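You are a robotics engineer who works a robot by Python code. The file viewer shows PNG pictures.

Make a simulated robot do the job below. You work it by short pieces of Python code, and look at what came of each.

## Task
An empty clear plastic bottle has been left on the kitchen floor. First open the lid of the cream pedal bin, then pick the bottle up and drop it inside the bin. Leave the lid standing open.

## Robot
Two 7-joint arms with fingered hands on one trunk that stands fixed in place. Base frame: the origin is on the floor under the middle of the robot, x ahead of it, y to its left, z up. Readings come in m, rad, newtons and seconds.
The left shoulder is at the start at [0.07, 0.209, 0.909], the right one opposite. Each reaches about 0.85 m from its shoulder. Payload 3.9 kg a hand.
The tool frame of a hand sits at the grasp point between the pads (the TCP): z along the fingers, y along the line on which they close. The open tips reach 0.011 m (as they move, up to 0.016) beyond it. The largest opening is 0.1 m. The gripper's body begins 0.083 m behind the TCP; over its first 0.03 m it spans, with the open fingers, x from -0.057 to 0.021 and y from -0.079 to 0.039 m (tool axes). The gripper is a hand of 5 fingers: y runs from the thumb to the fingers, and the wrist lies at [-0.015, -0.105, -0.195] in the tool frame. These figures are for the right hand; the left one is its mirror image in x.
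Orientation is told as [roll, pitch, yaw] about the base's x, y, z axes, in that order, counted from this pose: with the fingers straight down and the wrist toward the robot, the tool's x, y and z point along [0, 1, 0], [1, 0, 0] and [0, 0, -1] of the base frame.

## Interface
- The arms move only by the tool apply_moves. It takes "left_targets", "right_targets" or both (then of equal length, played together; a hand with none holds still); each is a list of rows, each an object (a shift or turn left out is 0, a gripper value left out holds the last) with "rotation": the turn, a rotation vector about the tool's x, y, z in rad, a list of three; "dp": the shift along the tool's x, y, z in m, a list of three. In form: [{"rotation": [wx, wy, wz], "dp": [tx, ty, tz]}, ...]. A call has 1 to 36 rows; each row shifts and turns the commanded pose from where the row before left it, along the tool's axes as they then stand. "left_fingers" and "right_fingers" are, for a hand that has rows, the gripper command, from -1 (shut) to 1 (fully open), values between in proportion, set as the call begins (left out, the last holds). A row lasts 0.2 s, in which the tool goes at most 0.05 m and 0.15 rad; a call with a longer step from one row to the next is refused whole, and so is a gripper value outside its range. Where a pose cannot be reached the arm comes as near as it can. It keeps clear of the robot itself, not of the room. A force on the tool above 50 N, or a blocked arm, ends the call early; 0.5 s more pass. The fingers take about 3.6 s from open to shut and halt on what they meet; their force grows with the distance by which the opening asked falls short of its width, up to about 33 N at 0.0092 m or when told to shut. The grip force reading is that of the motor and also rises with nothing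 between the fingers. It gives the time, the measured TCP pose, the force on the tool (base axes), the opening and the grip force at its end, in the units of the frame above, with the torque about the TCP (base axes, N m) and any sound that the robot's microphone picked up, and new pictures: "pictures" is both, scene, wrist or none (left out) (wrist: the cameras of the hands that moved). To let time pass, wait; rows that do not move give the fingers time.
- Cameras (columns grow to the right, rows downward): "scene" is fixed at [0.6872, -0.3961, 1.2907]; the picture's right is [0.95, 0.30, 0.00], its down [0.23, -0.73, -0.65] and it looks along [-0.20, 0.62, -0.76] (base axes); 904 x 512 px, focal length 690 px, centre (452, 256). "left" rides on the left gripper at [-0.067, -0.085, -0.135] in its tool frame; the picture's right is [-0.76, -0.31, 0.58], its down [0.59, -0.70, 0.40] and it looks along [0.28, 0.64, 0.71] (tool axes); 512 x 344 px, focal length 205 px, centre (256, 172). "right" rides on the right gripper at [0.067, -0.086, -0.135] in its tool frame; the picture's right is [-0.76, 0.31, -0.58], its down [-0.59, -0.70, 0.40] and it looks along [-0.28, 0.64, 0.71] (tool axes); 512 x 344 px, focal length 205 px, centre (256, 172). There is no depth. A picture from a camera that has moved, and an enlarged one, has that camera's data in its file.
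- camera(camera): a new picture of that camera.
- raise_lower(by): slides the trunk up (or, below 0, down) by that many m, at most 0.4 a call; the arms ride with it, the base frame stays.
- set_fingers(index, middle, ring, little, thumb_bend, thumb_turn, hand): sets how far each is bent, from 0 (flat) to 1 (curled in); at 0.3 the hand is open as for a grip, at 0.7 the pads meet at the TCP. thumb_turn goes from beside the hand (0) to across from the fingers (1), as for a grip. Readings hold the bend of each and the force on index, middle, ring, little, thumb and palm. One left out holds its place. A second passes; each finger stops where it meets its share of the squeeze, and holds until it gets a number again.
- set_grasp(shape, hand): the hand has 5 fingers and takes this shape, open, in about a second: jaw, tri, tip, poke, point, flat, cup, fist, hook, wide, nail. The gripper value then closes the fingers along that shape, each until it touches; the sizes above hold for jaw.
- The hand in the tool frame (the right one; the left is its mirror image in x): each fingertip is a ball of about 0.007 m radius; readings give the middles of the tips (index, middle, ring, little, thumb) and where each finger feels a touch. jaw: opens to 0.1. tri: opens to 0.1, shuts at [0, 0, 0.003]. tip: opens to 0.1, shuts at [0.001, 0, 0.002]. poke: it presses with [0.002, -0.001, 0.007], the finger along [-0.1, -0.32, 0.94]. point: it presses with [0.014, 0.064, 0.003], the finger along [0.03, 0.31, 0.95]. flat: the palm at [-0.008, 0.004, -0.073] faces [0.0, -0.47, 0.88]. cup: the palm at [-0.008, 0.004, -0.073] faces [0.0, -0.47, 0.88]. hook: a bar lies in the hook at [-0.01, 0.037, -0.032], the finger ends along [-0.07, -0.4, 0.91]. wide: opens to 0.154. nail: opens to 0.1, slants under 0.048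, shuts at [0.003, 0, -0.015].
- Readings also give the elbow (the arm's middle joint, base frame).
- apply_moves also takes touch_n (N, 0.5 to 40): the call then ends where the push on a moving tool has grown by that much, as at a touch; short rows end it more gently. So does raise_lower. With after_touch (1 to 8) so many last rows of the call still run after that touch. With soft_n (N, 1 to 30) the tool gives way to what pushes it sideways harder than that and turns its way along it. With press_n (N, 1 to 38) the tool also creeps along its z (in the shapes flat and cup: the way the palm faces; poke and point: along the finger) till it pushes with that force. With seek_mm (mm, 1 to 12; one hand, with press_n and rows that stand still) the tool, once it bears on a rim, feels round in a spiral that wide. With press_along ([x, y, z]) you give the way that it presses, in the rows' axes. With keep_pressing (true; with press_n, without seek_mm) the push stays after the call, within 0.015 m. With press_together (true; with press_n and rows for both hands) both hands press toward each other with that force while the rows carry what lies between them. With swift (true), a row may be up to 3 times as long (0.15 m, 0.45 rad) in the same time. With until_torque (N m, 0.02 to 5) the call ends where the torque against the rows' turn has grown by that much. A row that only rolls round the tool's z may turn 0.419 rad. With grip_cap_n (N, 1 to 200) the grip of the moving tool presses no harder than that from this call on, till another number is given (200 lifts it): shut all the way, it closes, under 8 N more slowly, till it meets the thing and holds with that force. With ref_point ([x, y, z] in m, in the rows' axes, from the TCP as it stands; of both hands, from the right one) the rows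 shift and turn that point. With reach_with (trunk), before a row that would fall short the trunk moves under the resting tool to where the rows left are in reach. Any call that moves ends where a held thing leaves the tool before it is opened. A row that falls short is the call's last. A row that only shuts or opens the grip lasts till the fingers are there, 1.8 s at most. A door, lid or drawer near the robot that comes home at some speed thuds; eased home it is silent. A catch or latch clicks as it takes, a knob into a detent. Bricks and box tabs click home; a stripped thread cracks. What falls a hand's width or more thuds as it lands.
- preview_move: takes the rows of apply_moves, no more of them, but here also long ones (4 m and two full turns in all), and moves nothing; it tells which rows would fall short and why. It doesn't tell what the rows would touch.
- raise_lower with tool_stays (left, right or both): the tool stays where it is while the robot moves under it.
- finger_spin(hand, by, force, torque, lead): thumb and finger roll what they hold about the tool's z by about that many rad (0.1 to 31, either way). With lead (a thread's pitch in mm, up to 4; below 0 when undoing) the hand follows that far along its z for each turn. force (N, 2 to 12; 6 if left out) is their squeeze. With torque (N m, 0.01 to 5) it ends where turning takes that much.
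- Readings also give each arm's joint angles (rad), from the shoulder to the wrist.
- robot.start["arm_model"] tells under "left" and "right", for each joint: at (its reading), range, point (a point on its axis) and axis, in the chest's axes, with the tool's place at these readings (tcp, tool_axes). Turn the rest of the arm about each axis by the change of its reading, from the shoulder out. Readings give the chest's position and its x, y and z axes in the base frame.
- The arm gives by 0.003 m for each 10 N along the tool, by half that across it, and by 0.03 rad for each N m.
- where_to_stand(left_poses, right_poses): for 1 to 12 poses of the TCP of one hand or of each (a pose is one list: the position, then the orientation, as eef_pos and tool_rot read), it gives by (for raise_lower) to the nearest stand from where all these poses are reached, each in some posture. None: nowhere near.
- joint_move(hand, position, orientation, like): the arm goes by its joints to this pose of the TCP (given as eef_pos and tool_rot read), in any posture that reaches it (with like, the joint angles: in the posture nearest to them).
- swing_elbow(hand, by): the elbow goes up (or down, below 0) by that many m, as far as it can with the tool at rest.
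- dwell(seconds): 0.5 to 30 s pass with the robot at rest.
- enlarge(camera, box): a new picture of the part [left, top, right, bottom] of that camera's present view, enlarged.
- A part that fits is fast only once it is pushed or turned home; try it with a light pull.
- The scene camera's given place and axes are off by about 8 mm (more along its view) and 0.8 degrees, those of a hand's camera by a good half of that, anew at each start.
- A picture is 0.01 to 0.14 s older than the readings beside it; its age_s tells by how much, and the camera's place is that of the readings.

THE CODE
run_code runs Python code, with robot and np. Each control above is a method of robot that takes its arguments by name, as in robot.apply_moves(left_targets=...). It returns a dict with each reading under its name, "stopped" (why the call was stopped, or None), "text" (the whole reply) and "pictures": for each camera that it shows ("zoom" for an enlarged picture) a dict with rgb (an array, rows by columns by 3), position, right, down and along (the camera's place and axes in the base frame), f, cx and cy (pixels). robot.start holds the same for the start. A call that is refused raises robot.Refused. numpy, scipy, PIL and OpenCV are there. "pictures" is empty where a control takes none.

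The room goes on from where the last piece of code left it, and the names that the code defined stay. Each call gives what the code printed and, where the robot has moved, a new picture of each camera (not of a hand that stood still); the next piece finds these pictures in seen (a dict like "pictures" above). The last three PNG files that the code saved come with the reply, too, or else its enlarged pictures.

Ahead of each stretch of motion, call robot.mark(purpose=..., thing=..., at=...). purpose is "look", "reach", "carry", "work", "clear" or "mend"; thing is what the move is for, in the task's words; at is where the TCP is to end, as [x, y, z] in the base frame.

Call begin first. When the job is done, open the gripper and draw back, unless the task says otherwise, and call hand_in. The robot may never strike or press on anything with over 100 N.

Request:
begin()

```text
The code runs in /workdir/runs/start0.
time: 0.0
left_eef_pos: [0.4602, 0.4075, 0.7359]
left_tool_rot: [-0.001, 0.0, 0.391]
left_ft_force: [0.5, 0.2, 0.0]
left_torque: [-0.01, 0.05, 0.0]
left_finger_gap: 0.0999
left_grasp_force: 0.0
left_shape: jaw
left_bend: [0.3, 0.3, 0.3, 0.3, 0.3, 0.98]
left_finger forces: [0.0, 0.0, 0.0, 0.0, 0.1, 0.1]
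left_fingertips: [[-0.0051, 0.0551, -0.0003], [0.0111, 0.0572, 0.0042], [0.0274, 0.0577, -0.0005], [0.0428, 0.0543, -0.0207], [0.0, -0.0581, 0.0031]]
left_joint angles: [2.96, 0.227, -0.496, 2.215, -0.178, -0.023, 0.01]
left_elbow: [0.1456, 0.2873, 1.177]
right_eef_pos: [0.5987, 0.0004, 0.7696]
right_tool_rot: [-0.001, 0.0, 0.388]
right_ft_force: [-0.5, 0.1, -0.8]
right_torque: [0.03, 0.0, -0.06]
right_finger_gap: 0.0998
right_grasp_force: 0.1
right_shape: jaw
right_bend: [0.3, 0.3, 0.3, 0.3, 0.3, 0.98]
right_finger forces: [0.1, 0.0, 0.1, 0.1, 0.0, 0.0]
right_fingertips: [[0.0059, 0.0546, 0.0004], [-0.011, 0.057, 0.0041], [-0.0283, 0.0572, 0.0003], [-0.0429, 0.0529, -0.0209], [0.0, -0.0585, 0.0022]]
right_joint angles: [2.627, -0.197, 0.276, 1.658, 0.279, -0.342, -0.122]
right_elbow: [0.2316, -0.1435, 1.1429]
trunk travel left (down, up): [-0.551, 0.289]
chest position: [0.0005, -0.0001, 0.9101]
chest axes: [[1.0, 0.0, 0.0], [0.0, 1.0, 0.0], [0.0, 0.0, 1.0]]
at 0 s; pictures: scene, right, left
```

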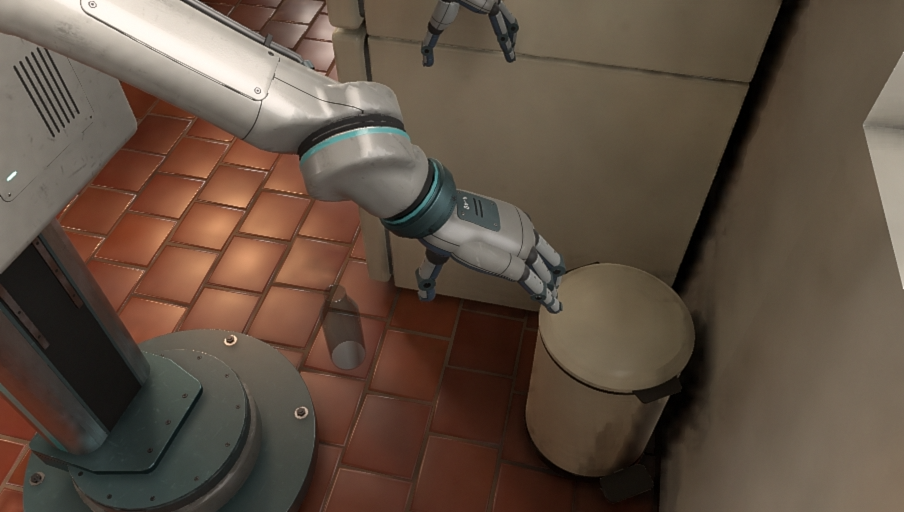

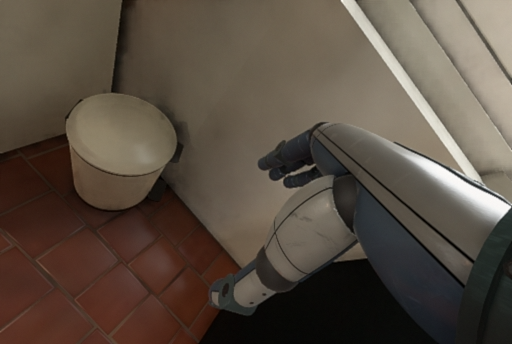

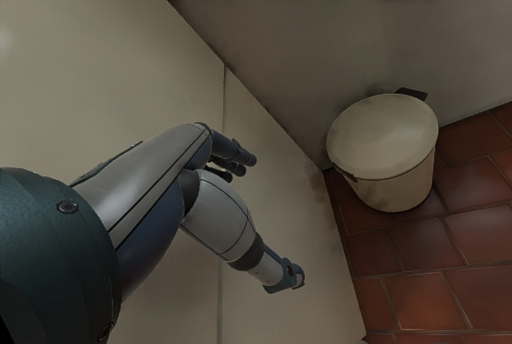

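```python
print(robot.start.keys())
print(robot.start['arm_model'])
for k,v in robot.start['pictures'].items():
    print(k,{a:b for a,b in v.items() if a!='rgb'})
z1=robot.enlarge(camera='scene',box=[500,240,740,512])
z2=robot.enlarge(camera='scene',box=[290,270,410,390])
z3=robot.enlarge(camera='left',box=[310,70,460,220])
print({a:b for a,b in z1['pictures']['zoom'].items() if a!='rgb'})
```

```text
dict_keys(['stopped', 'text', 'time', 'left_eef_pos', 'left_tool_rot', 'left_ft_force', 'left_torque', 'left_finger_gap', 'left_grasp_force', 'left_shape', 'left_bend', 'left_finger forces', 'left_fingertips', 'left_joint angles', 'left_elbow', 'right_eef_pos', 'right_tool_rot', 'right_ft_force', 'right_torque', 'right_finger_gap', 'right_grasp_force', 'right_shape', 'right_bend', 'right_finger forces', 'right_fingertips', 'right_joint angles', 'right_elbow', 'trunk travel left (down, up)', 'chest position', 'chest axes', 'pictures', 'arm_model'])
{'left': {'at': [2.96008, 0.22742, -0.49585, 2.21535, -0.17767, -0.02217, 0.00995], 'range': [[-1.15192, 2.96706], [-0.40143, 2.56563], [-2.56563, 2.56563], [0.03491, 2.51327], [-2.86234, 2.86234], [-2.86234, 2.86234], [-3.00197, 3.00197]], 'point': [[0.07, 0.1395, 0.0], [0.07, 0.2087, 0.0], [0.0852, 0.2282, 0.0828], [0.1458, 0.2874, 0.2683], [0.2265, 0.3264, 0.2014], [0.3572, 0.3803, 0.0212], [0.3878, 0.3929, -0.0228]], 'axis': [[0.0, -1.0, 0.0], [-0.9836, 0.0, 0.1806], [-0.1759, -0.2254, -0.9582], [-0.5038, 0.8569, -0.1091], [-0.5704, -0.2351, 0.787], [0.0449, -0.9181, 0.3937], [-0.5563, -0.2294, 0.7987]], 'slides': [False, False, False, False, False, False, False], 'tcp': [0.4601, 0.4065, -0.1738], 'tool_axes': [[-0.3805, 0.9248, 0.0006], [0.9248, 0.3805, -0.0001], [-0.0003, 0.0006, -1.0]]}, 'right': {'at': [2.62707, -0.19757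, 0.27663, 1.65841, 0.27838, -0.34139, -0.12235], 'range': [[-1.15192, 2.96706], [-0.40143, 2.56563], [-2.56563, 2.56563], [0.03491, 2.51327], [-2.86234, 2.86234], [-2.86234, 2.86234], [-3.00197, 3.00197]], 'point': [[0.07, -0.1395, 0.0], [0.07, -0.2087, 0.0], [0.1117, -0.1918, 0.0738], [0.2331, -0.1442, 0.2305], [0.332, -0.1108, 0.1905], [0.5074, -0.0537, 0.0547], [0.538, -0.0411, 0.0108]], 'axis': [[0.0, -1.0, 0.0], [0.8706, 0.0, -0.4921], [0.4825, 0.1963, 0.8536], [-0.3307, 0.9433, -0.03], [0.7657, 0.2496, -0.5927], [0.527, -0.7126, -0.4631], [0.5566, 0.2287, -0.7986]], 'slides': [False, False, False, False, False, False, False], 'tcp': [0.599, 0.0002, -0.1402], 'tool_axes': [[-0.38, 0.925, 0.0001], [0.925, 0.38, 0.0], [0.0, 0.0, -1.0]]}}
scene {'position': array([ 0.6872, -0.3961,  1.2907]), 'right': array([0.9538, 0.3004, 0.    ]), 'down': array([ 0.2284, -0.7252, -0.6496]), 'along': array([-0.1952,  0.6196, -0.7603]), 'f': 689.8, 'cx': 452.0, 'cy': 256.0, 'age_s': 0.02}
right {'position': array([0.4951, 0.0287, 0.9039]), 'right': array([ 0.5716, -0.5841,  0.5763]), 'down': array([-0.4271, -0.8114, -0.3989]), 'along': array([ 0.7007, -0.0182, -0.7132]), 'f': 205.1, 'cx': 256.0, 'cy': 172.0, 'age_s': 0.015}
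left {'position': array([0.4055, 0.3119, 0.8702]), 'right': array([ 0.0043, -0.8172, -0.5763]), 'down': array([-0.8742,  0.2768, -0.3991]), 'along': array([ 0.4856,  0.5054, -0.7132]), 'f': 205.1, 'cx': 256.0, 'cy': 172.0, 'age_s': 0.03}
{'position': array([ 0.6872, -0.3961,  1.2907]), 'right': array([0.9538, 0.3004, 0.    ]), 'down': array([ 0.2284, -0.7252, -0.6496]), 'along': array([-0.1952,  0.6196, -0.7603]), 'f': 1298.5, 'cx': 135.8, 'cy': 30.1, 'age_s': 0.02}
at 0 s; pictures: 002_zoom.png, 003_zoom.png, 004_zoom.png
```

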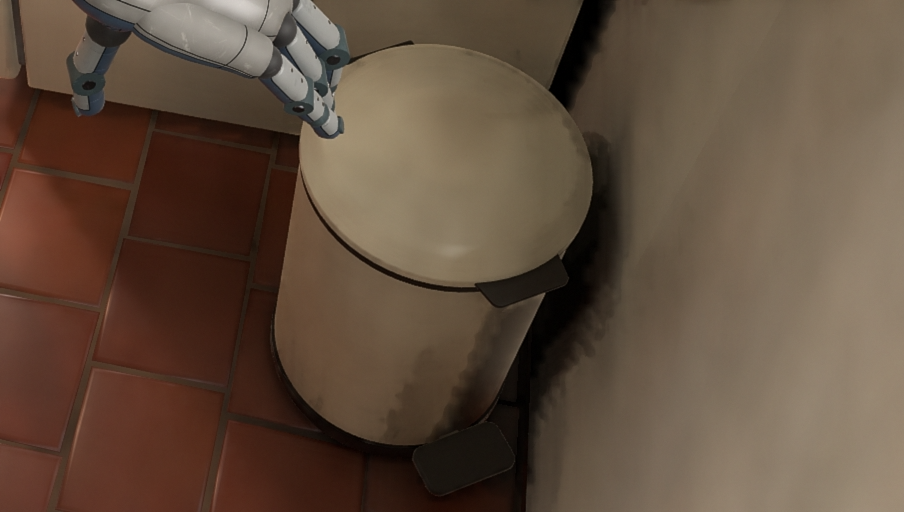

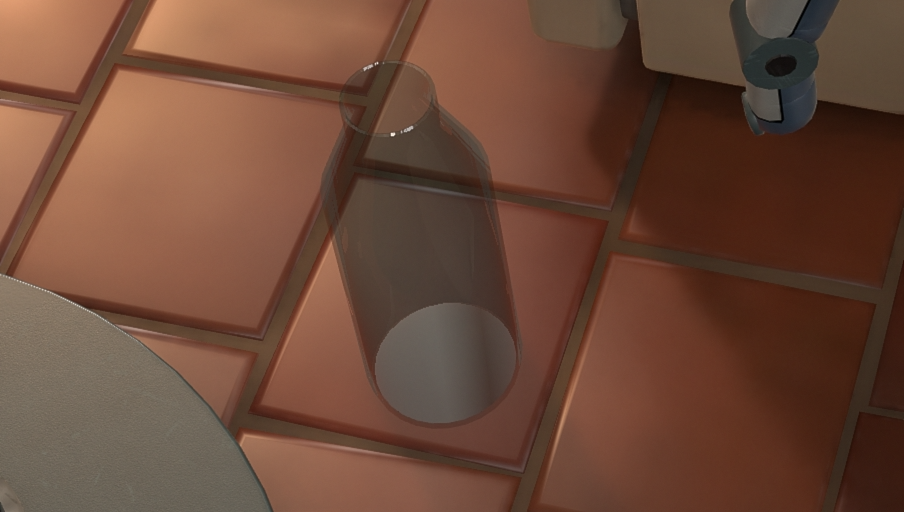

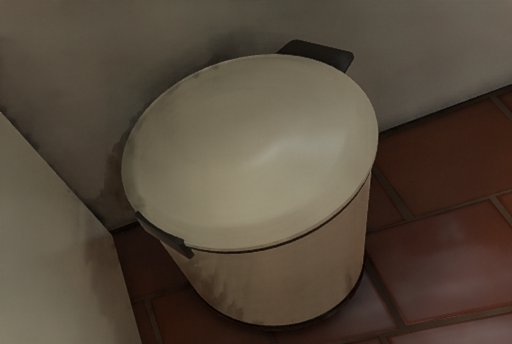

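```python
from PIL import Image
import cv2
Z={}
def zoom(name,cam,box,gain=1.0):
    r=robot.enlarge(camera=cam,box=box)['pictures']['zoom']
    Z[name]=r
    im=np.clip(255*(r['rgb']/255.)**(1/gain),0,255).astype(np.uint8)
    Image.fromarray(im).save(name+'.png')
    print(name,r['rgb'].shape,r['f'],r['cx'],r['cy'])
    return r
Z['s1']=z1['pictures']['zoom'];Z['sb']=z2['pictures']['zoom'];Z['l1']=z3['pictures']['zoom']
zoom('r1','right',[50,80,200,220],1.5)
zoom('s2','scene',[610,360,710,420],1.6)
zoom('s3','scene',[530,240,710,400],1.5)
```

```text
r1 (344, 512, 3) 504.1 577.9 226.1
s2 (512, 904, 3) 5886.3 -1322.9 -887.5
s3 (512, 904, 3) 2207.4 -85.6 51.2
at 0 s; pictures: r1.png, s2.png, s3.png
```

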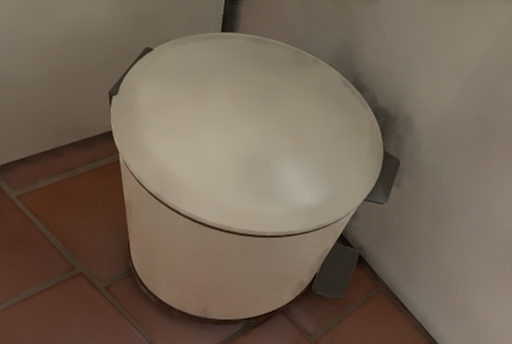

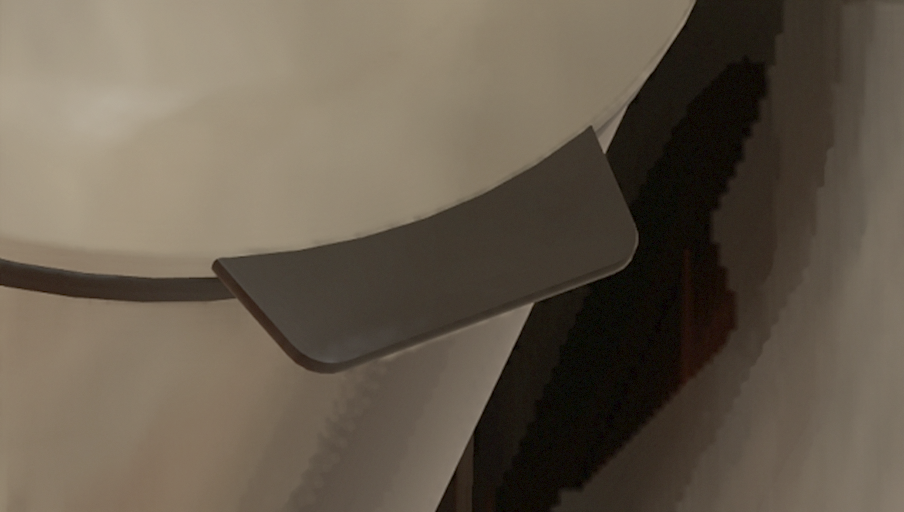

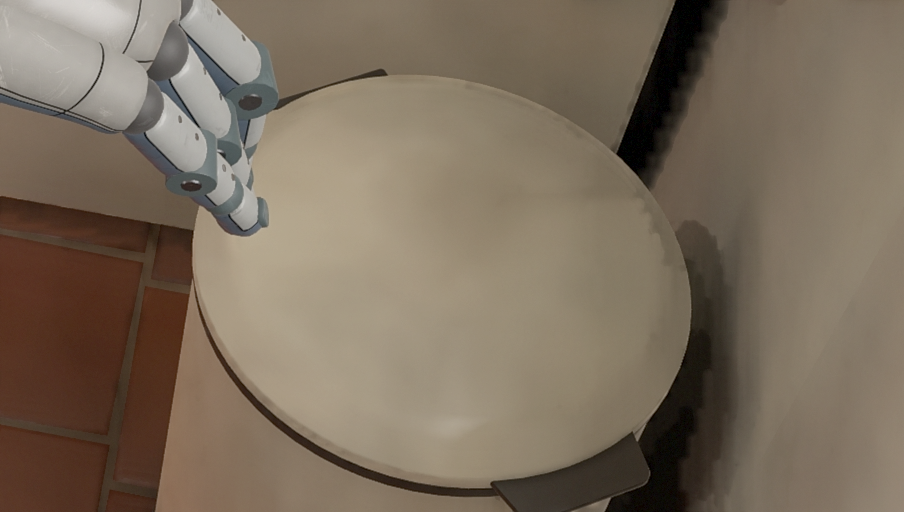

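```python
from scipy.optimize import least_squares
from scipy.spatial.transform import Rotation as Rot
np.set_printoptions(precision=4,suppress=True)
def ray(c,u,v):
    d=np.array(c['along'])+np.array(c['right'])*(u-c['cx'])/c['f']+np.array(c['down'])*(v-c['cy'])/c['f']
    return np.array(c['position']),d/np.linalg.norm(d)
def onz(c,u,v,z=0):
    o,d=ray(c,u,v);return o+d*(z-o[2])/d[2]
def proj(c,P):
    P=np.atleast_2d(P)-c['position'];zz=P@c['along']
    return np.c_[c['cx']+c['f']*(P@c['right'])/zz,c['cy']+c['f']*(P@c['down'])/zz]
def tri(obs):
    A=np.zeros((3,3));b=np.zeros(3);rs=[]
    for c,u,v in obs:
        o,d=ray(c,u,v);M=np.eye(3)-np.outer(d,d);A+=M;b+=M@o;rs.append((o,M))
    p=np.linalg.solve(A,b)
    return p,[round(float(np.linalg.norm(M@(p-o))),4) for o,M in rs]
S0=robot.start['pictures']['scene'];R0=robot.start['pictures']['right'];L0=robot.start['pictures']['left']
print('tab outer left',tri([(Z['s2'],318,370),(Z['r1'],386,203),(Z['l1'],354,54)]))
print('tab outer right',tri([(Z['s2'],638,255),(Z['r1'],400,159),(Z['l1'],294,39)]))
print('tab inner left',tri([(Z['s2'],216,260),(Z['r1'],364,200),(Z['l1'],346,72)]))
print('tab inner right',tri([(Z['s2'],591,126),(Z['r1'],384,151),(Z['l1'],277,53)]))
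print('hinge right',tri([(Z['s3'],384,69),(Z['r1'],149,47),(Z['l1'],136,212)]))
print('hinge left',tri([(Z['r1'],109,93),(Z['l1'],190,250)]))
print('pedal',tri([(Z['s1'],434,496),(Z['r1'],341,299)]),tri([(Z['s1'],516,462),(Z['r1'],359,251)]))
print('wall',[onz(S0,*p) for p in [(659,510),(660,460)]],[onz(R0,*p) for p in [(165,182),(240,266)]],[onz(L0,*p) for p in [(440,127),(511,100),(323,170)]])
print('cab',[onz(S0,*p) for p in [(396,286),(535,311)]],[onz(L0,*p) for p in [(323,170),(366,343)]],[onz(R0,*p) for p in [(0,153),(66,133)]])
print('bottle base',onz(Z['sb'],447,363,0.003),onz(Z['sb'],375,372,0.003),onz(Z['sb'],518,355,0.003))
for h in (0.16,0.18,0.2,0.22,0.24): print(h,onz(Z['sb'],388,98,h),np.linalg.norm(onz(Z['sb'],341,102,h)-onz(Z['sb'],436,94,h)))
```

```text
tab outer left (array([0.807 , 0.1737, 0.3546]), [0.0046, 0.0087, 0.0047])
tab outer right (array([0.8579, 0.2142, 0.3558]), [0.0052, 0.0092, 0.0051])
tab inner left (array([0.7856, 0.1874, 0.3582]), [0.0055, 0.0096, 0.0049])
tab inner right (array([0.8456, 0.2335, 0.3588]), [0.0067, 0.0098, 0.0046])
hinge right (array([0.6916, 0.417 , 0.3688]), [0.0074, 0.0114, 0.0048])
hinge left (array([0.6254, 0.3673, 0.3817]), [0.0018, 0.0018])
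pedal (array([0.819 , 0.1524, 0.0078]), [0.0064, 0.0064]) (array([0.8929, 0.211 , 0.0089]), [0.0061, 0.0061])
wall [array([0.9133, 0.1756, 0.    ]), array([0.904 , 0.2757, 0.    ])] [array([0.8849, 0.2129, 0.    ]), array([ 0.9373, -0.3022,  0.    ])] [array([0.9243, 0.0922, 0.    ]), array([ 0.9439, -0.0982,  0.    ]), array([0.8859, 0.5405, 0.    ])]
cab [array([0.2572, 0.5265, 0.    ]), array([0.5883, 0.5542, 0.    ])] [array([0.8859, 0.5405, 0.    ]), array([0.2508, 0.5032, 0.    ])] [array([0.5125, 0.5378, 0.    ]), array([0.6899, 0.5513, 0.    ])]
bottle base [0.227  0.3137 0.003 ] [0.194  0.2977 0.003 ] [0.2599 0.3291 0.003 ]
0.16 [0.197  0.3573 0.16  ] 0.04562540125098767
0.18 [0.2056 0.344  0.18  ] 0.04481837195495881
0.2 [0.2143 0.3307 0.2   ] 0.044011342658930114
0.22 [0.223  0.3173 0.22  ] 0.04320431336290126
0.24 [0.2316 0.304  0.24  ] 0.04239728406687251
at 0 s; pictures: none, as the robot has not moved
```

```python
B0=np.array([[0,1,0],[1,0,0],[0,0,-1.]]).T
def Rof(rpy): return Rot.from_euler('xyz',rpy).as_matrix()@B0
def rpyof(R): return Rot.from_matrix(R@B0.T).as_euler('xyz')
def pose(r,h): return np.array(r[h+'_eef_pos']),Rof(r[h+'_tool_rot'])
def tips(r,h):
    p,R=pose(r,h);return p+np.array(r[h+'_fingertips'])@R.T
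def overlay(c,P,name,gain=1.3,rad=None,col=(0,255,0)):
    im=np.clip(255*(c['rgb']/255.)**(1/gain),0,255).astype(np.uint8).copy()
    P=np.atleast_2d(P)
    for p,q in zip(P,proj(c,P)):
        if abs(q).max()>5000: continue
        r=2 if rad is None else int(c['f']*rad/((p-c['position'])@c['along']))
        cv2.circle(im,(int(round(q[0])),int(round(q[1]))),max(r,1),col,1)
    Image.fromarray(im).save(name+'.png')
st=robot.start
print(pose(st,'right'))
a=zoom('sr','scene',[400,230,580,330]);overlay(a,tips(st,'right'),'sr',rad=0.007);print(proj(a,tips(st,'right')))
a=zoom('sl','scene',[400,0,540,80]);overlay(a,tips(st,'left'),'sl',rad=0.007);print(proj(a,tips(st,'left')))
a=zoom('sbase','scene',[0,300,360,512])
th=np.linspace(0,2*np.pi,60)
overlay(a,np.c_[0.25*np.cos(th),0.25*np.sin(th),0*th+0.02],'sbase')
```

```text
(array([0.5987, 0.0004, 0.7696]), array([[-0.3783,  0.9257,  0.0004],
       [ 0.9257,  0.3783, -0.0009],
       [-0.001 , -0.    , -1.    ]]))
sr (512, 904, 3) 3464.4 261.2 135.5
[[722.0489 255.6666]
 [747.6152 336.3436]
 [767.029  397.8216]
 [770.8871 394.9617]
 [136.877  324.4244]]
sl (512, 904, 3) 4414.8 336.8 1638.4
[[704.3563 382.3321]
 [702.2551 357.589 ]
 [695.6124 297.5533]
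 [676.4094 179.1493]
 [185.5568 408.0757]]
sbase (512, 904, 3) 1665.9 1091.6 -106.3
at 0 s; pictures: sr.png, sl.png, sbase.png
```

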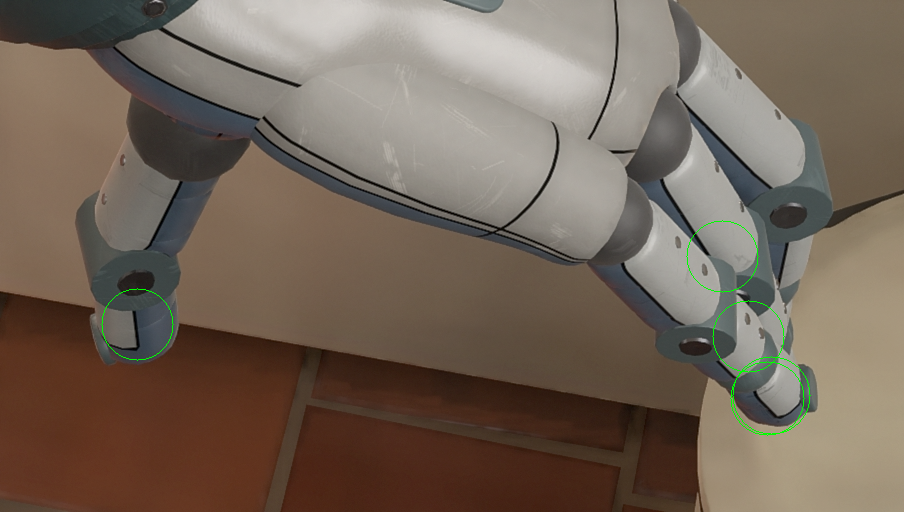

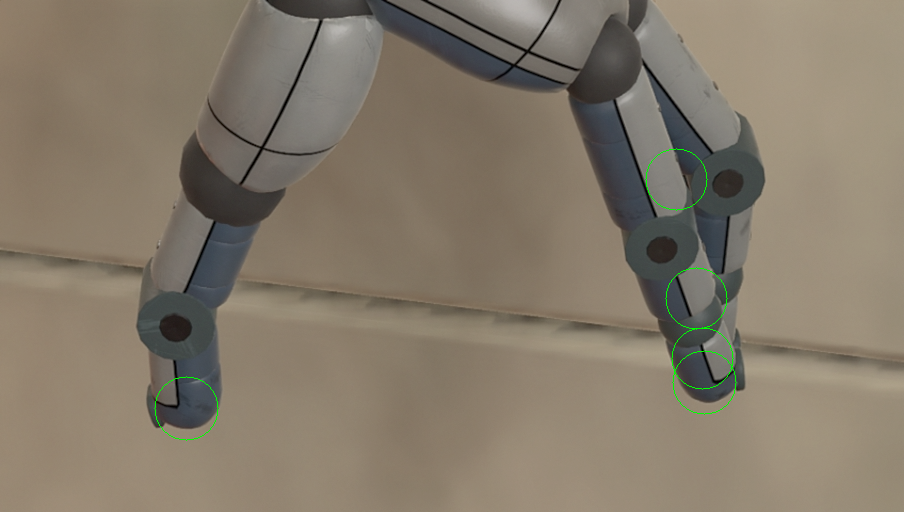

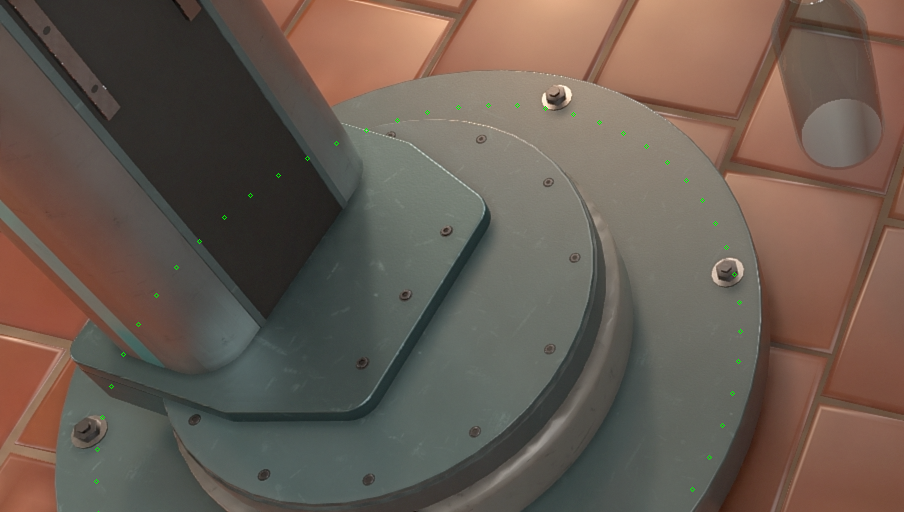

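```python
def rect(c,z,x0,x1,y0,y1,s=0.001):
    xs=np.arange(x0,x1,s);ys=np.arange(y1,y0,-s)
    X,Y=np.meshgrid(xs,ys);q=proj(c,np.c_[X.ravel(),Y.ravel(),np.full(X.size,z)])
    im=cv2.remap(c['rgb'],q[:,0].reshape(X.shape).astype('f4'),q[:,1].reshape(X.shape).astype('f4'),cv2.INTER_CUBIC)
    return np.clip(255*(im/255.)**(1/1.5),0,255).astype(np.uint8)
a=zoom('rf','right',[0,100,260,344]);b=zoom('lf','left',[310,90,512,344]);c=zoom('sf','scene',[290,260,700,512])
for n,k in (('a_s',c),('a_r',a),('a_l',b)):
    Image.fromarray(rect(k,0,0.15,1.0,-0.1,0.6)).save(n+'.png')
```

```text
rf (344, 512, 3) 289.2 360.9 101.5
lf (344, 512, 3) 277.8 165.3 111.1
sf (512, 904, 3) 1401.5 364.6 -8.1
at 0 s; pictures: a_s.png, a_r.png, a_l.png
```

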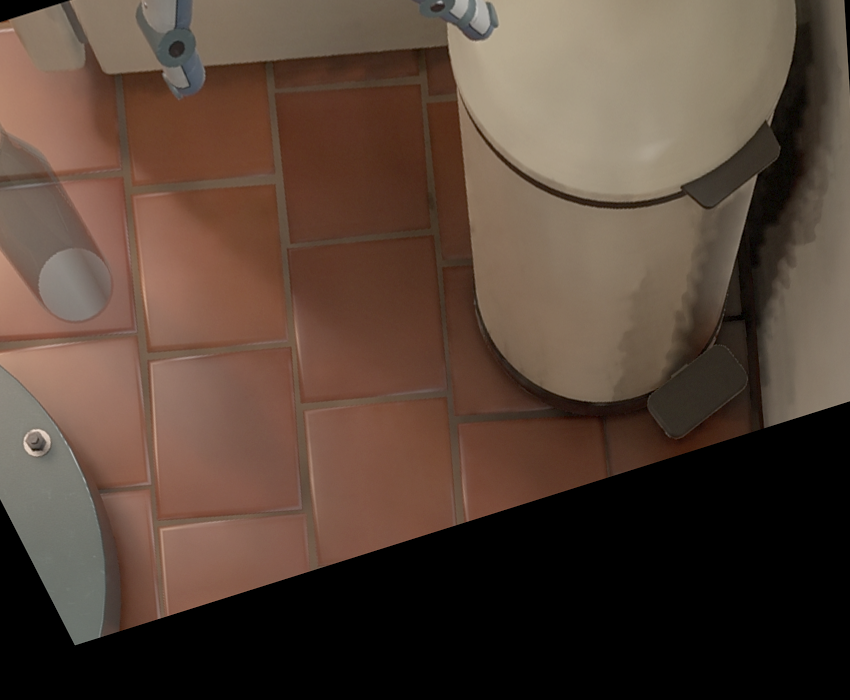

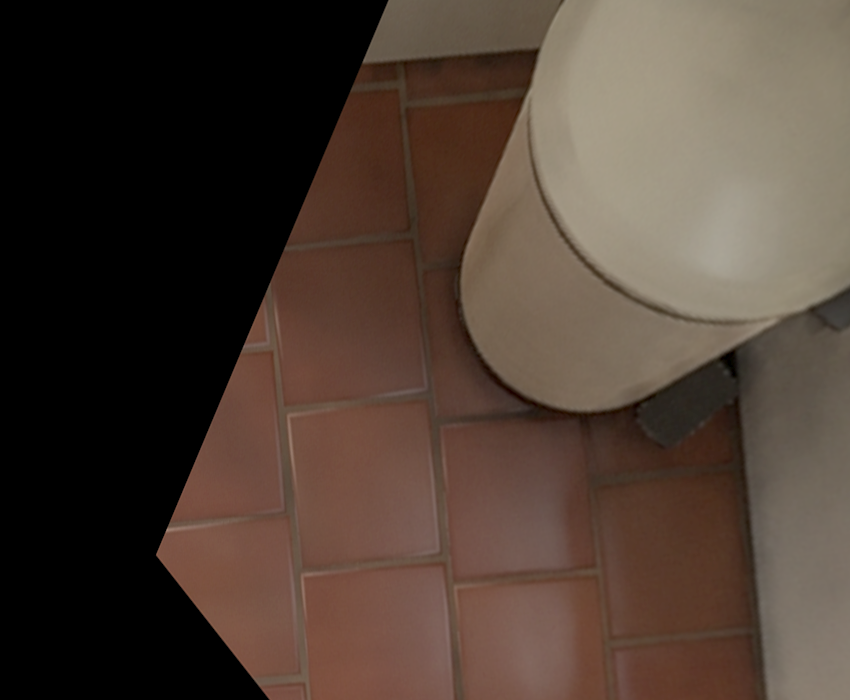

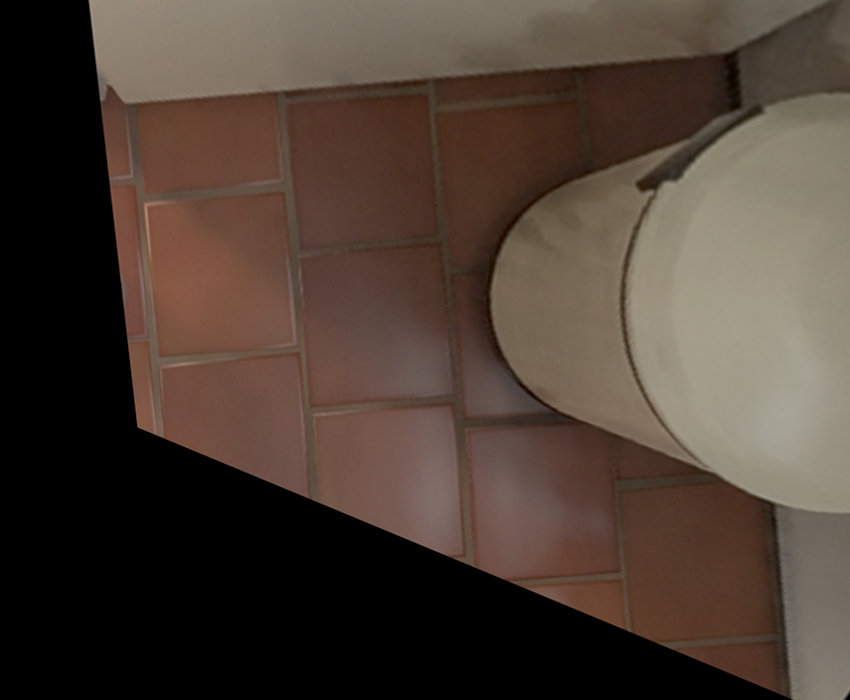

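```python
a=zoom('rt','right',[170,120,370,330]);overlay(a,tips(st,'right'),'rt',rad=0.007,gain=1.8);print(proj(a,tips(st,'right')))
a=zoom('lt','left',[170,110,340,310]);overlay(a,tips(st,'left'),'lt',rad=0.007,gain=1.8);print(proj(a,tips(st,'left')))
for n in('rt','lt'):
    Image.open(n+'.png').resize((1024,688),Image.BICUBIC).save(n+'.png')
```

```text
rt (344, 512, 3) 336.0 233.1 85.2
[[250.4756  69.6468]
 [267.8724  85.7913]
 [291.6339  99.1968]
 [332.5214 105.4563]
 [180.1647 272.9007]]
lt (344, 512, 3) 352.8 257.7 106.6
[[233.9651  90.0198]
 [217.9509 107.035 ]
 [193.3125 119.1444]
 [150.7123 125.8439]
 [307.5535 299.9335]]
at 0 s; pictures: rt.png, lt.png
```

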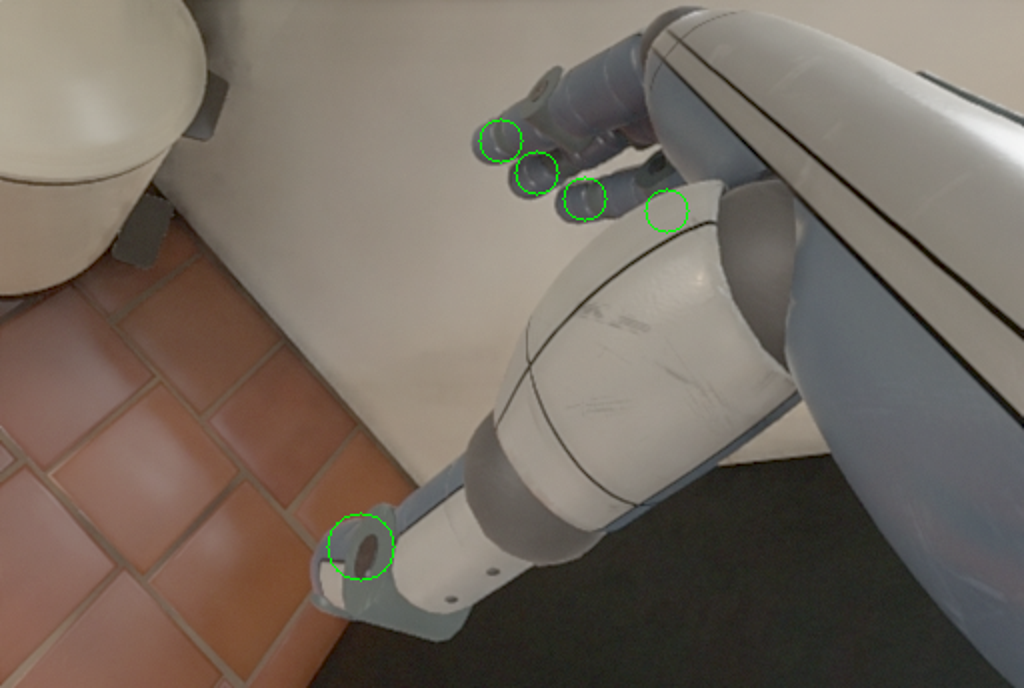

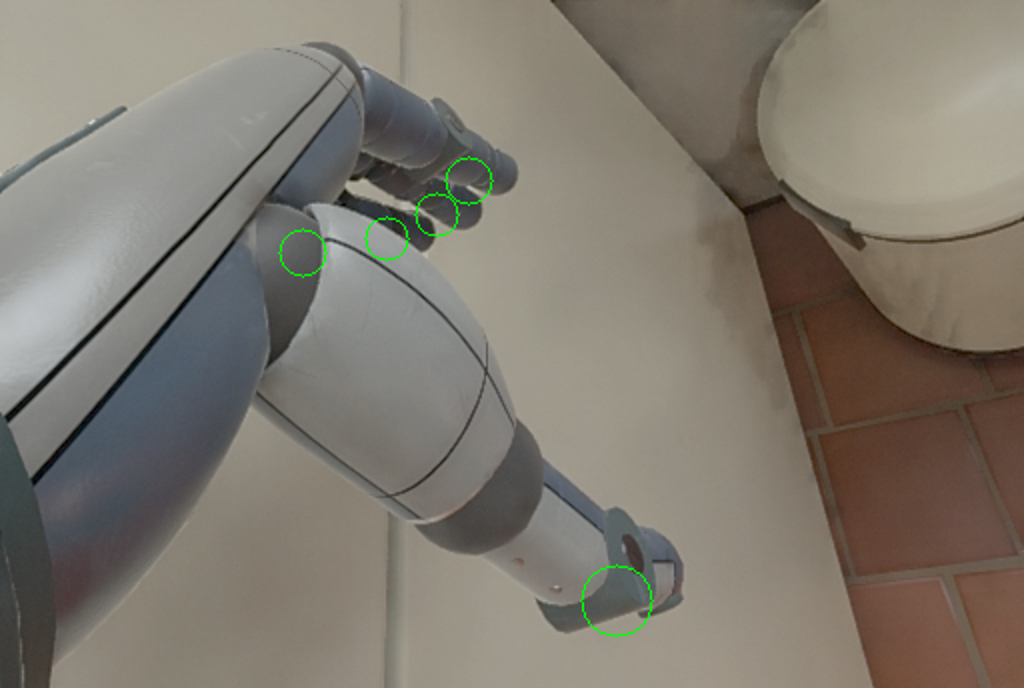

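```python
def corr(c,x):
    M=np.array([c['right'],c['down'],c['along']]).T
    U,_,Vt=np.linalg.svd(M);M=U@Vt
    M2=M@Rot.from_rotvec(x[3:6]).as_matrix()
    d=dict(c);d['position']=np.array(c['position'])+M@x[:3];d['right'],d['down'],d['along']=M2.T
    return d
def rp(c,u,v): return proj(c,[0.15+u*0.001,0.6-v*0.001,0])[0]
fl=[{'s':(435,232),'r':(415,235),'l':(442,239)},{'s':(449,392),'r':(430,394),'l':(457,400)},{'s':(299,405),'r':(283,410),'l':(307,411)},
{'s':(294,344),'r':(277,346),'l':(302,349)},{'s':(452,420),'r':(436,422),'l':(461,424)},{'s':(425,100),'r':(405,104),'l':(433,108)},
{'s':(131,190),'l':(140,198)},{'s':(145,355),'l':(155,361)},{'r':(596,480),'l':(613,486)},{'r':(610,643),'l':(630,647)},{'s':(307,511),'r':(290,513)},{'s':(278,179),'l':(288,186)}]
C0={'s':S0,'r':R0,'l':L0};ix={'s':0,'r':6,'l':12}
tR,tL=tips(st,'right'),tips(st,'left')
known=[('s',Z['sr'],tR[4],(135,325),.0012),('s',Z['sr'],tR[3],(768,392),.002),('s',Z['sl'],tL[4],(186,397),.0012),('s',Z['sl'],tL[0],(706,371),.0012)]
for i,q in zip((0,1,2,4),[(496,142),(531,175),(580,200),(345,570)]): known.append(('r',Z['rt'],tR[i],(q[0]/2,q[1]/2),.001 if i<4 else .002))
for i,q in zip((0,1,2,4),[(495,172),(460,207),(413,230),(648,568)]): known.append(('l',Z['lt'],tL[i],(q[0]/2,q[1]/2),.001 if i<4 else .002))
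feats={'tOL':[('s','s2',318,370),('r','r1',386,203),('l','l1',354,54)],'tOR':[('s','s2',638,255),('r','r1',400,159),('l','l1',294,39)],
'tIL':[('s','s2',216,260),('r','r1',364,200),('l','l1',346,72)],'tIR':[('s','s2',591,126),('r','r1',384,151),('l','l1',277,53)],
'hR':[('s','s3',384,69),('r','r1',149,47),('l','l1',136,212)],'hL':[('r','r1',109,93),('l','l1',190,250)],'p1':[('s','s1',434,496),('r','r1',341,299)],'p2':[('s','s1',516,462),('r','r1',359,251)]}
def res(x):
    r=[]
    for k,(a,b) in {'s':(.008,.012),'r':(.004,.007),'l':(.004,.007)}.items():
        r+=list(x[ix[k]:ix[k]+3]/a)+list(x[ix[k]+3:ix[k]+6]/b)
    cc=lambda k,c:corr(c,x[ix[k]:ix[k]+6])
    for f in fl:
        P=np.array([onz(cc(k,C0[k]),*rp(C0[k],*q)) for k,q in f.items()])
        r+=list(((P-P.mean(0))[:,:2]/.002).ravel())
    for k,c,P,q,s in known:
        o,d=ray(cc(k,c),*q);r+=list(np.cross(d,P-o)/s)
    for f in feats.values():
        ob=[(cc(k,Z[n]),u,v) for k,n,u,v in f];p,_=tri(ob)
        for c,u,v in ob:
            o,d=ray(c,u,v);r+=list(np.cross(d,p-o)/.002)
    return np.array(r)
sol=least_squares(res,np.zeros(18),loss='soft_l1');X=sol.x;print(X.reshape(3,6),sol.cost)
def cc(k,c): return corr(c,X[ix[k[0]]:ix[k[0]]+6])
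F={}
for n,f in feats.items():
    F[n],e=tri([(cc(k,Z[m]),u,v) for k,m,u,v in f]);print(n,F[n],e)
S1,R1,L1=cc('s',S0),cc('r',R0),cc('l',L0)
print('wall',[onz(S1,*p) for p in [(659,510),(660,460)]],[onz(R1,*p) for p in [(165,182),(240,266)]],[onz(L1,*p) for p in [(440,127),(511,100),(323,170)]])
print('cab',[onz(S1,*p) for p in [(396,286),(535,311)]],[onz(L1,*p) for p in [(323,170),(366,343)]],[onz(R1,*p) for p in [(0,153),(66,133)]])
sb=cc('s',Z['sb'])
print('bottle base',onz(sb,447,363,0.003),onz(sb,375,372,0.003),onz(sb,518,355,0.003))
for h in (0.2,0.22,0.23,0.24): print(h,onz(sb,388,98,h),np.linalg.norm(onz(sb,341,102,h)-onz(sb,436,94,h)))
```

```text
[[ 0.0021 -0.0002  0.0045 -0.0013 -0.0028  0.0016]
 [-0.0005 -0.0003  0.0041  0.004   0.0119  0.0069]
 [-0.0074  0.0006 -0.0043 -0.009   0.0005  0.0027]] 15.911557043755684
tOL [0.8099 0.1749 0.3518] [0.0004, 0.0009, 0.0008]
tOR [0.8611 0.2156 0.3531] [0.0008, 0.0013, 0.0005]
tIL [0.7886 0.1888 0.3551] [0.001, 0.0017, 0.0007]
tIR [0.849  0.2351 0.3557] [0.0019, 0.0018, 0.0002]
hR [0.6962 0.4233 0.3599] [0.0014, 0.0016, 0.0004]
hL [0.6364 0.3777 0.3603] [0.0043, 0.0043]
p1 [0.8181 0.1445 0.0349] [0.0003, 0.0003]
p2 [0.889  0.1999 0.0403] [0.0003, 0.0003]
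wall [array([0.9099, 0.1742, 0.    ]), array([0.9004, 0.2738, 0.    ])] [array([0.9008, 0.2127, 0.    ]), array([ 0.9492, -0.3038,  0.    ])] [array([0.916 , 0.0981, 0.    ]), array([ 0.9359, -0.0927,  0.    ]), array([0.8765, 0.5476, 0.    ])]
cab [array([ 0.2558,  0.524 , -0.    ]), array([0.5859, 0.5512, 0.    ])] [array([0.8765, 0.5476, 0.    ]), array([0.2382, 0.5095, 0.    ])] [array([0.5298, 0.5389, 0.    ]), array([0.7074, 0.5524, 0.    ])]
bottle base [0.2256 0.3122 0.003 ] [0.1927 0.2963 0.003 ] [0.2585 0.3275 0.003 ]
0.2 [0.2137 0.3292 0.2   ] 0.043885511846266226
0.22 [0.2224 0.3159 0.22  ] 0.04307834343215148
0.23 [0.2268 0.3092 0.23  ] 0.04267475922509415
0.24 [0.2312 0.3026 0.24  ] 0.04227117501803668
at 0 s; pictures: none, as the robot has not moved
```

```python
out=[('s','s3',[(193,260),(250,383),(400,475),(470,487),(670,385),(691,310),(660,210),(600,143),(500,91),(410,75),(300,100)]),
('r','r1',[(111,115),(140,60),(220,32),(300,50),(360,95),(383,150),(350,212),(280,232),(200,220),(140,177)]),
('l','l1',[(122,170),(160,98),(260,55),(350,78),(379,135),(350,203),(240,250)])]
def rs(p): return [np.linalg.norm(onz(cc(k,Z[n]),u,v,p[2])[:2]-p[:2])-p[3] for k,n,q in out for u,v in q]
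s=least_squares(rs,[.74,.3,.36,.12]);print(s.x,np.round(s.fun,4))
Cb=s.x[:3];rb=s.x[3]
tab=(F['tOL']+F['tOR'])/2;print(tab,np.degrees(np.arctan2(*(tab-Cb)[1::-1])),np.linalg.norm((tab-Cb)[:2]))
s2=cc('s',Z['s2'])
T=[onz(s2,u,v,0.355) for u,v in [(216,260),(300,362),(345,365),(620,262),(637,238),(591,126),(420,220)]];print(np.array(T))
print(np.degrees(np.arctan2(*(T[3]-T[2])[1::-1])))
zoom('lh','left',[320,145,375,195],1.8);zoom('rt2','right',[150,125,200,175],1.8);zoom('rh','right',[55,90,100,130],1.8)
for n in('lh','rt2','rh'): Image.open(n+'.png').resize((1024,688),Image.BICUBIC).save(n+'.png')
```

```text
[0.746  0.3079 0.3525 0.126 ] [-0.0005 -0.0016  0.0001  0.0012 -0.0009  0.0004  0.0008  0.0017  0.0016
  0.0023 -0.0009 -0.0004 -0.0023  0.0008 -0.0006 -0.0013 -0.      0.0012
 -0.      0.0019 -0.0009 -0.001  -0.002   0.0005 -0.0006 -0.0009  0.0014
  0.    ]
[0.8355 0.1953 0.3525] -51.536984500885154 0.14386914299912784
[[0.7891 0.1899 0.355 ]
 [0.806  0.174  0.355 ]
 [0.8137 0.1757 0.355 ]
 [0.8578 0.211  0.355 ]
 [0.8602 0.2168 0.355 ]
 [0.8501 0.2377 0.355 ]
 [0.8228 0.2089 0.355 ]]
38.603507085733234
lh (344, 512, 3) 1411.4 -373.5 185.8
rt2 (344, 512, 3) 1411.4 813.3 323.4
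rh (344, 512, 3) 1764.2 1791.1 705.2
at 0 s; pictures: lh.png, rt2.png, rh.png
```

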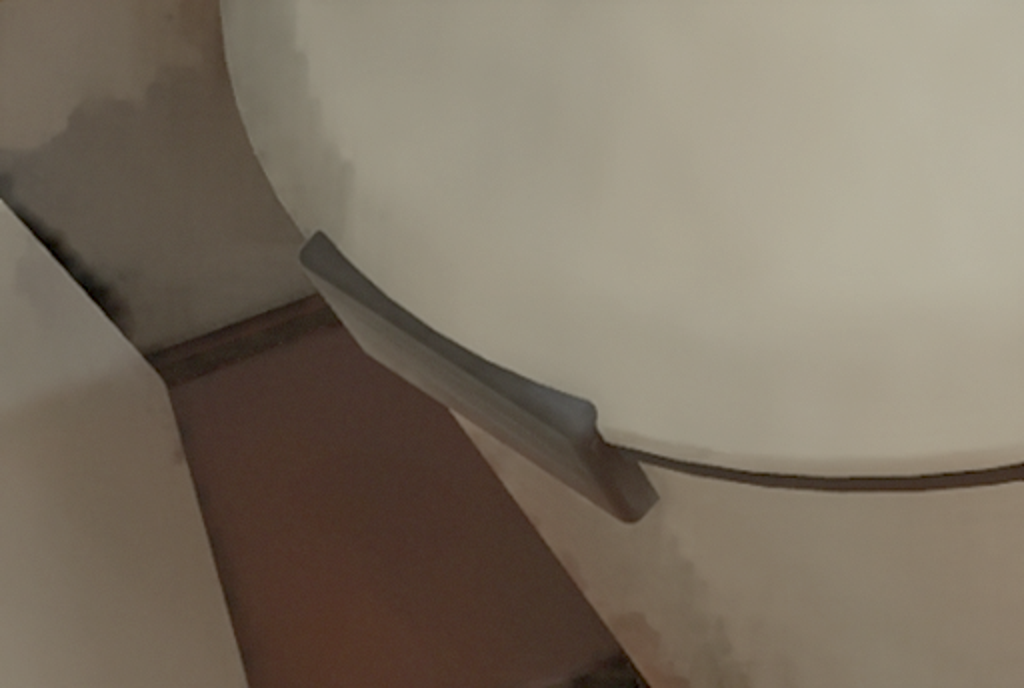

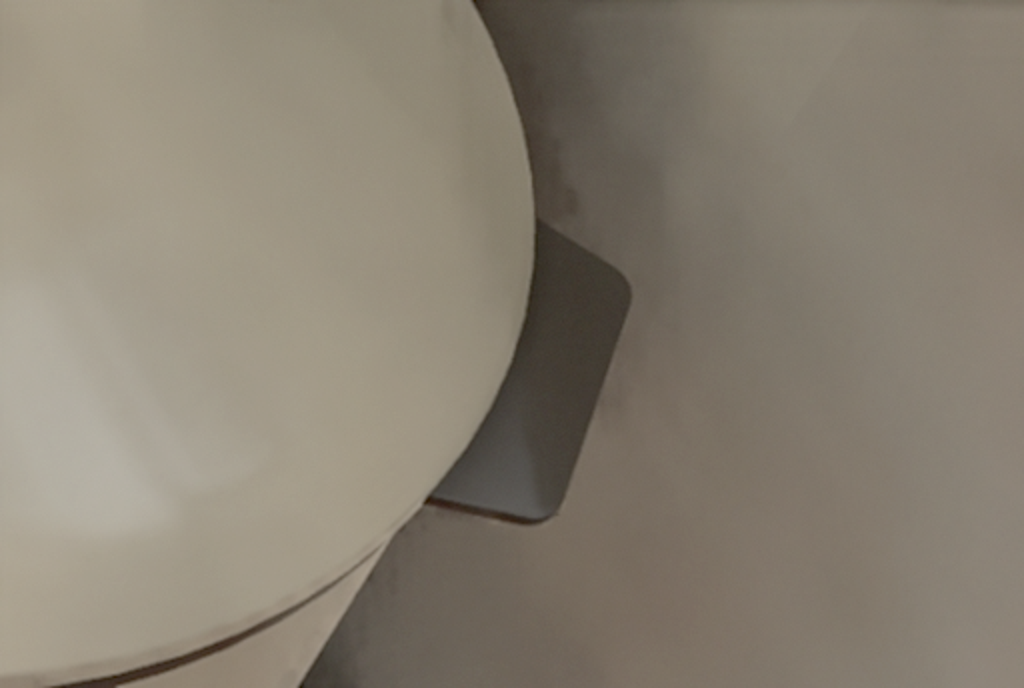

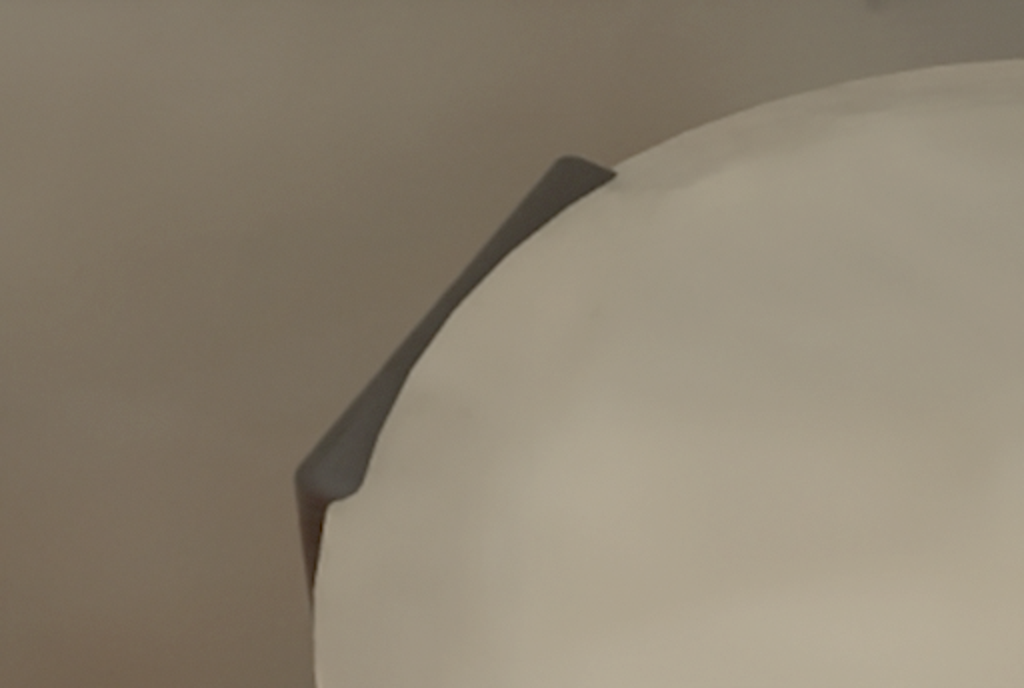

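```python
AM=robot.start['arm_model']
def fk(h,q,cz):
    m=AM[h];Rr=np.eye(3);t=np.zeros(3);pts=[]
    for i in range(7):
        p=np.array(m['point'][i]);ax=np.array(m['axis'][i]);ax=ax/np.linalg.norm(ax)
        pts.append(Rr@p+t)
        Ri=Rot.from_rotvec(ax*(q[i]-m['at'][i])).as_matrix()
        t=t+Rr@(p-Ri@p);Rr=Rr@Ri
    o=np.array([0,0,cz])
    return Rr@np.array(m['tcp'])+t+o,Rr@np.array(m['tool_axes']).T,np.array(pts)+o
def ik(h,p,R,q0,cz,w=0.01):
    lo,hi=np.array(AM[h]['range']).T
    def r(q):
        a,b,_=fk(h,q,cz);return np.r_[(a-p)*10,Rot.from_matrix(b@R.T).as_rotvec()*2,w*(q-q0)]
    s=least_squares(r,np.clip(q0,lo+1e-4,hi-1e-4),bounds=(lo,hi));return s.x,np.linalg.norm(s.fun[:3])/10
q=np.array(AM['left']['at'])
for j in (0.035,0.3,0.5,0.7,1.0,1.5,2.0,2.5):
    q[3]=j;P=fk('left',q,0)[2];print(j,np.linalg.norm(P[5]-P[1]))
az=np.radians(-51.5);fv=np.array([np.cos(az),np.sin(az),0]);av=np.array([-fv[1],fv[0],0]);up=np.array([0,0,1.])
print(fv,av)
def handR(azd,eld,rolld):
    # flat fingers along azimuth/elevation; roll 0 = palm down, 90 = thumb up (left hand)
    dt=np.array([0,0.882,0.471]);nt=np.array([0,-0.471,0.882]);xt=np.array([1.,0,0])
    a,e,r=np.radians([azd,eld,rolld])
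    d=np.array([np.cos(a)*np.cos(e),np.sin(a)*np.cos(e),np.sin(e)]);l=np.array([-np.sin(a),np.cos(a),0]);n=np.cross(l,d)
    Rr=Rot.from_rotvec(-d*r).as_matrix()
    M=np.array([Rr@l,d,Rr@n]).T@np.array([xt,dt,nt]);return Rot.from_matrix(M).as_matrix()
tipT=np.array([-0.018,0.097,-0.027])
tp=np.r_[Cb[:2],0.338]+0.136*fv-0.02*av;print(tp)
for a_,e_,r_ in [(45,0,90),(50,0,70),(55,5,70),(50,0,60)]:
    R=handR(a_,e_,r_);p=tp-R@tipT
    print(a_,e_,r_,'x',R[:,0],'tcp',p,'wrist',p+R@[0.015,-0.105,-0.195],'cam',p+R@[-0.067,-0.085,-0.135])
    print(robot.where_to_stand(left_poses=[list(p)+list(rpyof(R))])['text'])
    for cz in (0.61,0.58,0.55):
        qq,e=ik('left',p,R,np.array(AM['left']['at']),cz);print(cz,qq,round(e,4),fk('left',qq,cz)[2][3])
pr,Rr_=pose(st,'right')
for cz in (0.61,0.58,0.55):
    qq,e=ik('right',pr,Rr_,np.array(AM['right']['at']),cz);print(cz,qq,round(e,4),fk('right',qq,cz)[2][3])
```

```text
0.035 0.6260073629425463
0.3 0.6269631001088217
0.5 0.6204441366061719
0.7 0.6077648068625796
1.0 0.5774946828198524
1.5 0.49894721434708805
2.0 0.38986766313991456
2.5 0.2576482877891061
[ 0.6225 -0.7826  0.    ] [0.7826 0.6225 0.    ]
[0.815 0.189 0.338]
45 0 90 x [ 0.  0. -1.] tcp [0.8126 0.0884 0.32  ] wrist [0.5955 0.0446 0.305 ] cam [0.6588 0.0463 0.387 ]
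by: -0.4
0.61 [ 1.1606 -0.252   0.1182  0.2073  0.4389  1.0158  0.5527] 0.001 [0.3134 0.1334 0.472 ]
0.58 [ 1.4179 -0.2499  0.1059  0.5913  0.4093  1.1393  0.6321] 0.0 [0.3407 0.1344 0.5084]
0.55 [ 1.5596 -0.2509  0.1166  0.7617  0.4128  1.1683  0.6524] 0.0 [0.3479 0.1338 0.5174]
50 0 70 x [-0.262   0.2198 -0.9397] tcp [0.8135 0.0952 0.2973] wrist [0.6028 0.0312 0.3251] cam [0.6851 0.0221 0.3873]
by: -0.4
0.61 [ 1.1928 -0.2623  0.2224  0.2054  0.6285  1.0043  0.0305] 0.0013 [0.3164 0.1276 0.481 ]
0.58 [ 1.4422 -0.2595  0.1495  0.5702  0.6578  1.0887  0.1444] 0.0 [0.3413 0.1305 0.5153]
0.55 [ 1.5827 -0.2648  0.1408  0.7349  0.6823  1.1026  0.1772] 0.0 [0.3474 0.1292 0.5239]
55 5 70 x [-0.2332  0.2633 -0.9361] tcp [0.8239 0.0986 0.2911] wrist [0.6185 0.015  0.3028] cam [0.6981 0.0085 0.3687]
by: None
0.61 [ 1.1743 -0.2606  0.2503  0.1916  0.5586  1.0726 -0.0119] 0.0191 [0.314  0.1273 0.4767]
0.58 [ 1.2134 -0.2745  0.2356  0.1923  0.602   1.1008 -0.06  ] 0.0104 [0.318  0.1239 0.4566]
0.55 [ 1.2573 -0.2869  0.229   0.1974  0.6409  1.129  -0.1108] 0.0027 [0.3222 0.1207 0.4379]
50 0 60 x [-0.383   0.3214 -0.866 ] tcp [0.8074 0.1003 0.2877] wrist [0.6018 0.032  0.3359] cam [0.6916 0.0166 0.3852]
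by: -0.4
0.61 [ 1.3279 -0.2513  0.1897  0.4222  0.7167  1.0438 -0.1031] 0.0001 [0.3326 0.1316 0.5149]
0.58 [ 1.5051 -0.2566  0.1538  0.6544  0.7471  1.0726 -0.0352] 0.0 [0.3451 0.1311 0.5325]
0.55 [ 1.6316 -0.2623  0.1474  0.7924  0.7763  1.0754 -0.0116] 0.0 [0.3484 0.1297 0.5375]
0.61 [ 2.7603 -0.147   0.2909  0.9463  0.4428 -1.3503  0.3177] 0.0 [ 0.202  -0.1581  0.8628]
0.58 [ 2.6984 -0.1528  0.3053  0.7625  0.4691 -1.505   0.3912] 0.0 [ 0.2171 -0.156   0.8239]
0.55 [ 2.5733 -0.1744  0.3428  0.4646  0.5003 -1.7318  0.5032] 0.0001 [ 0.2453 -0.1489  0.7727]
at 0 s; pictures: scene
```

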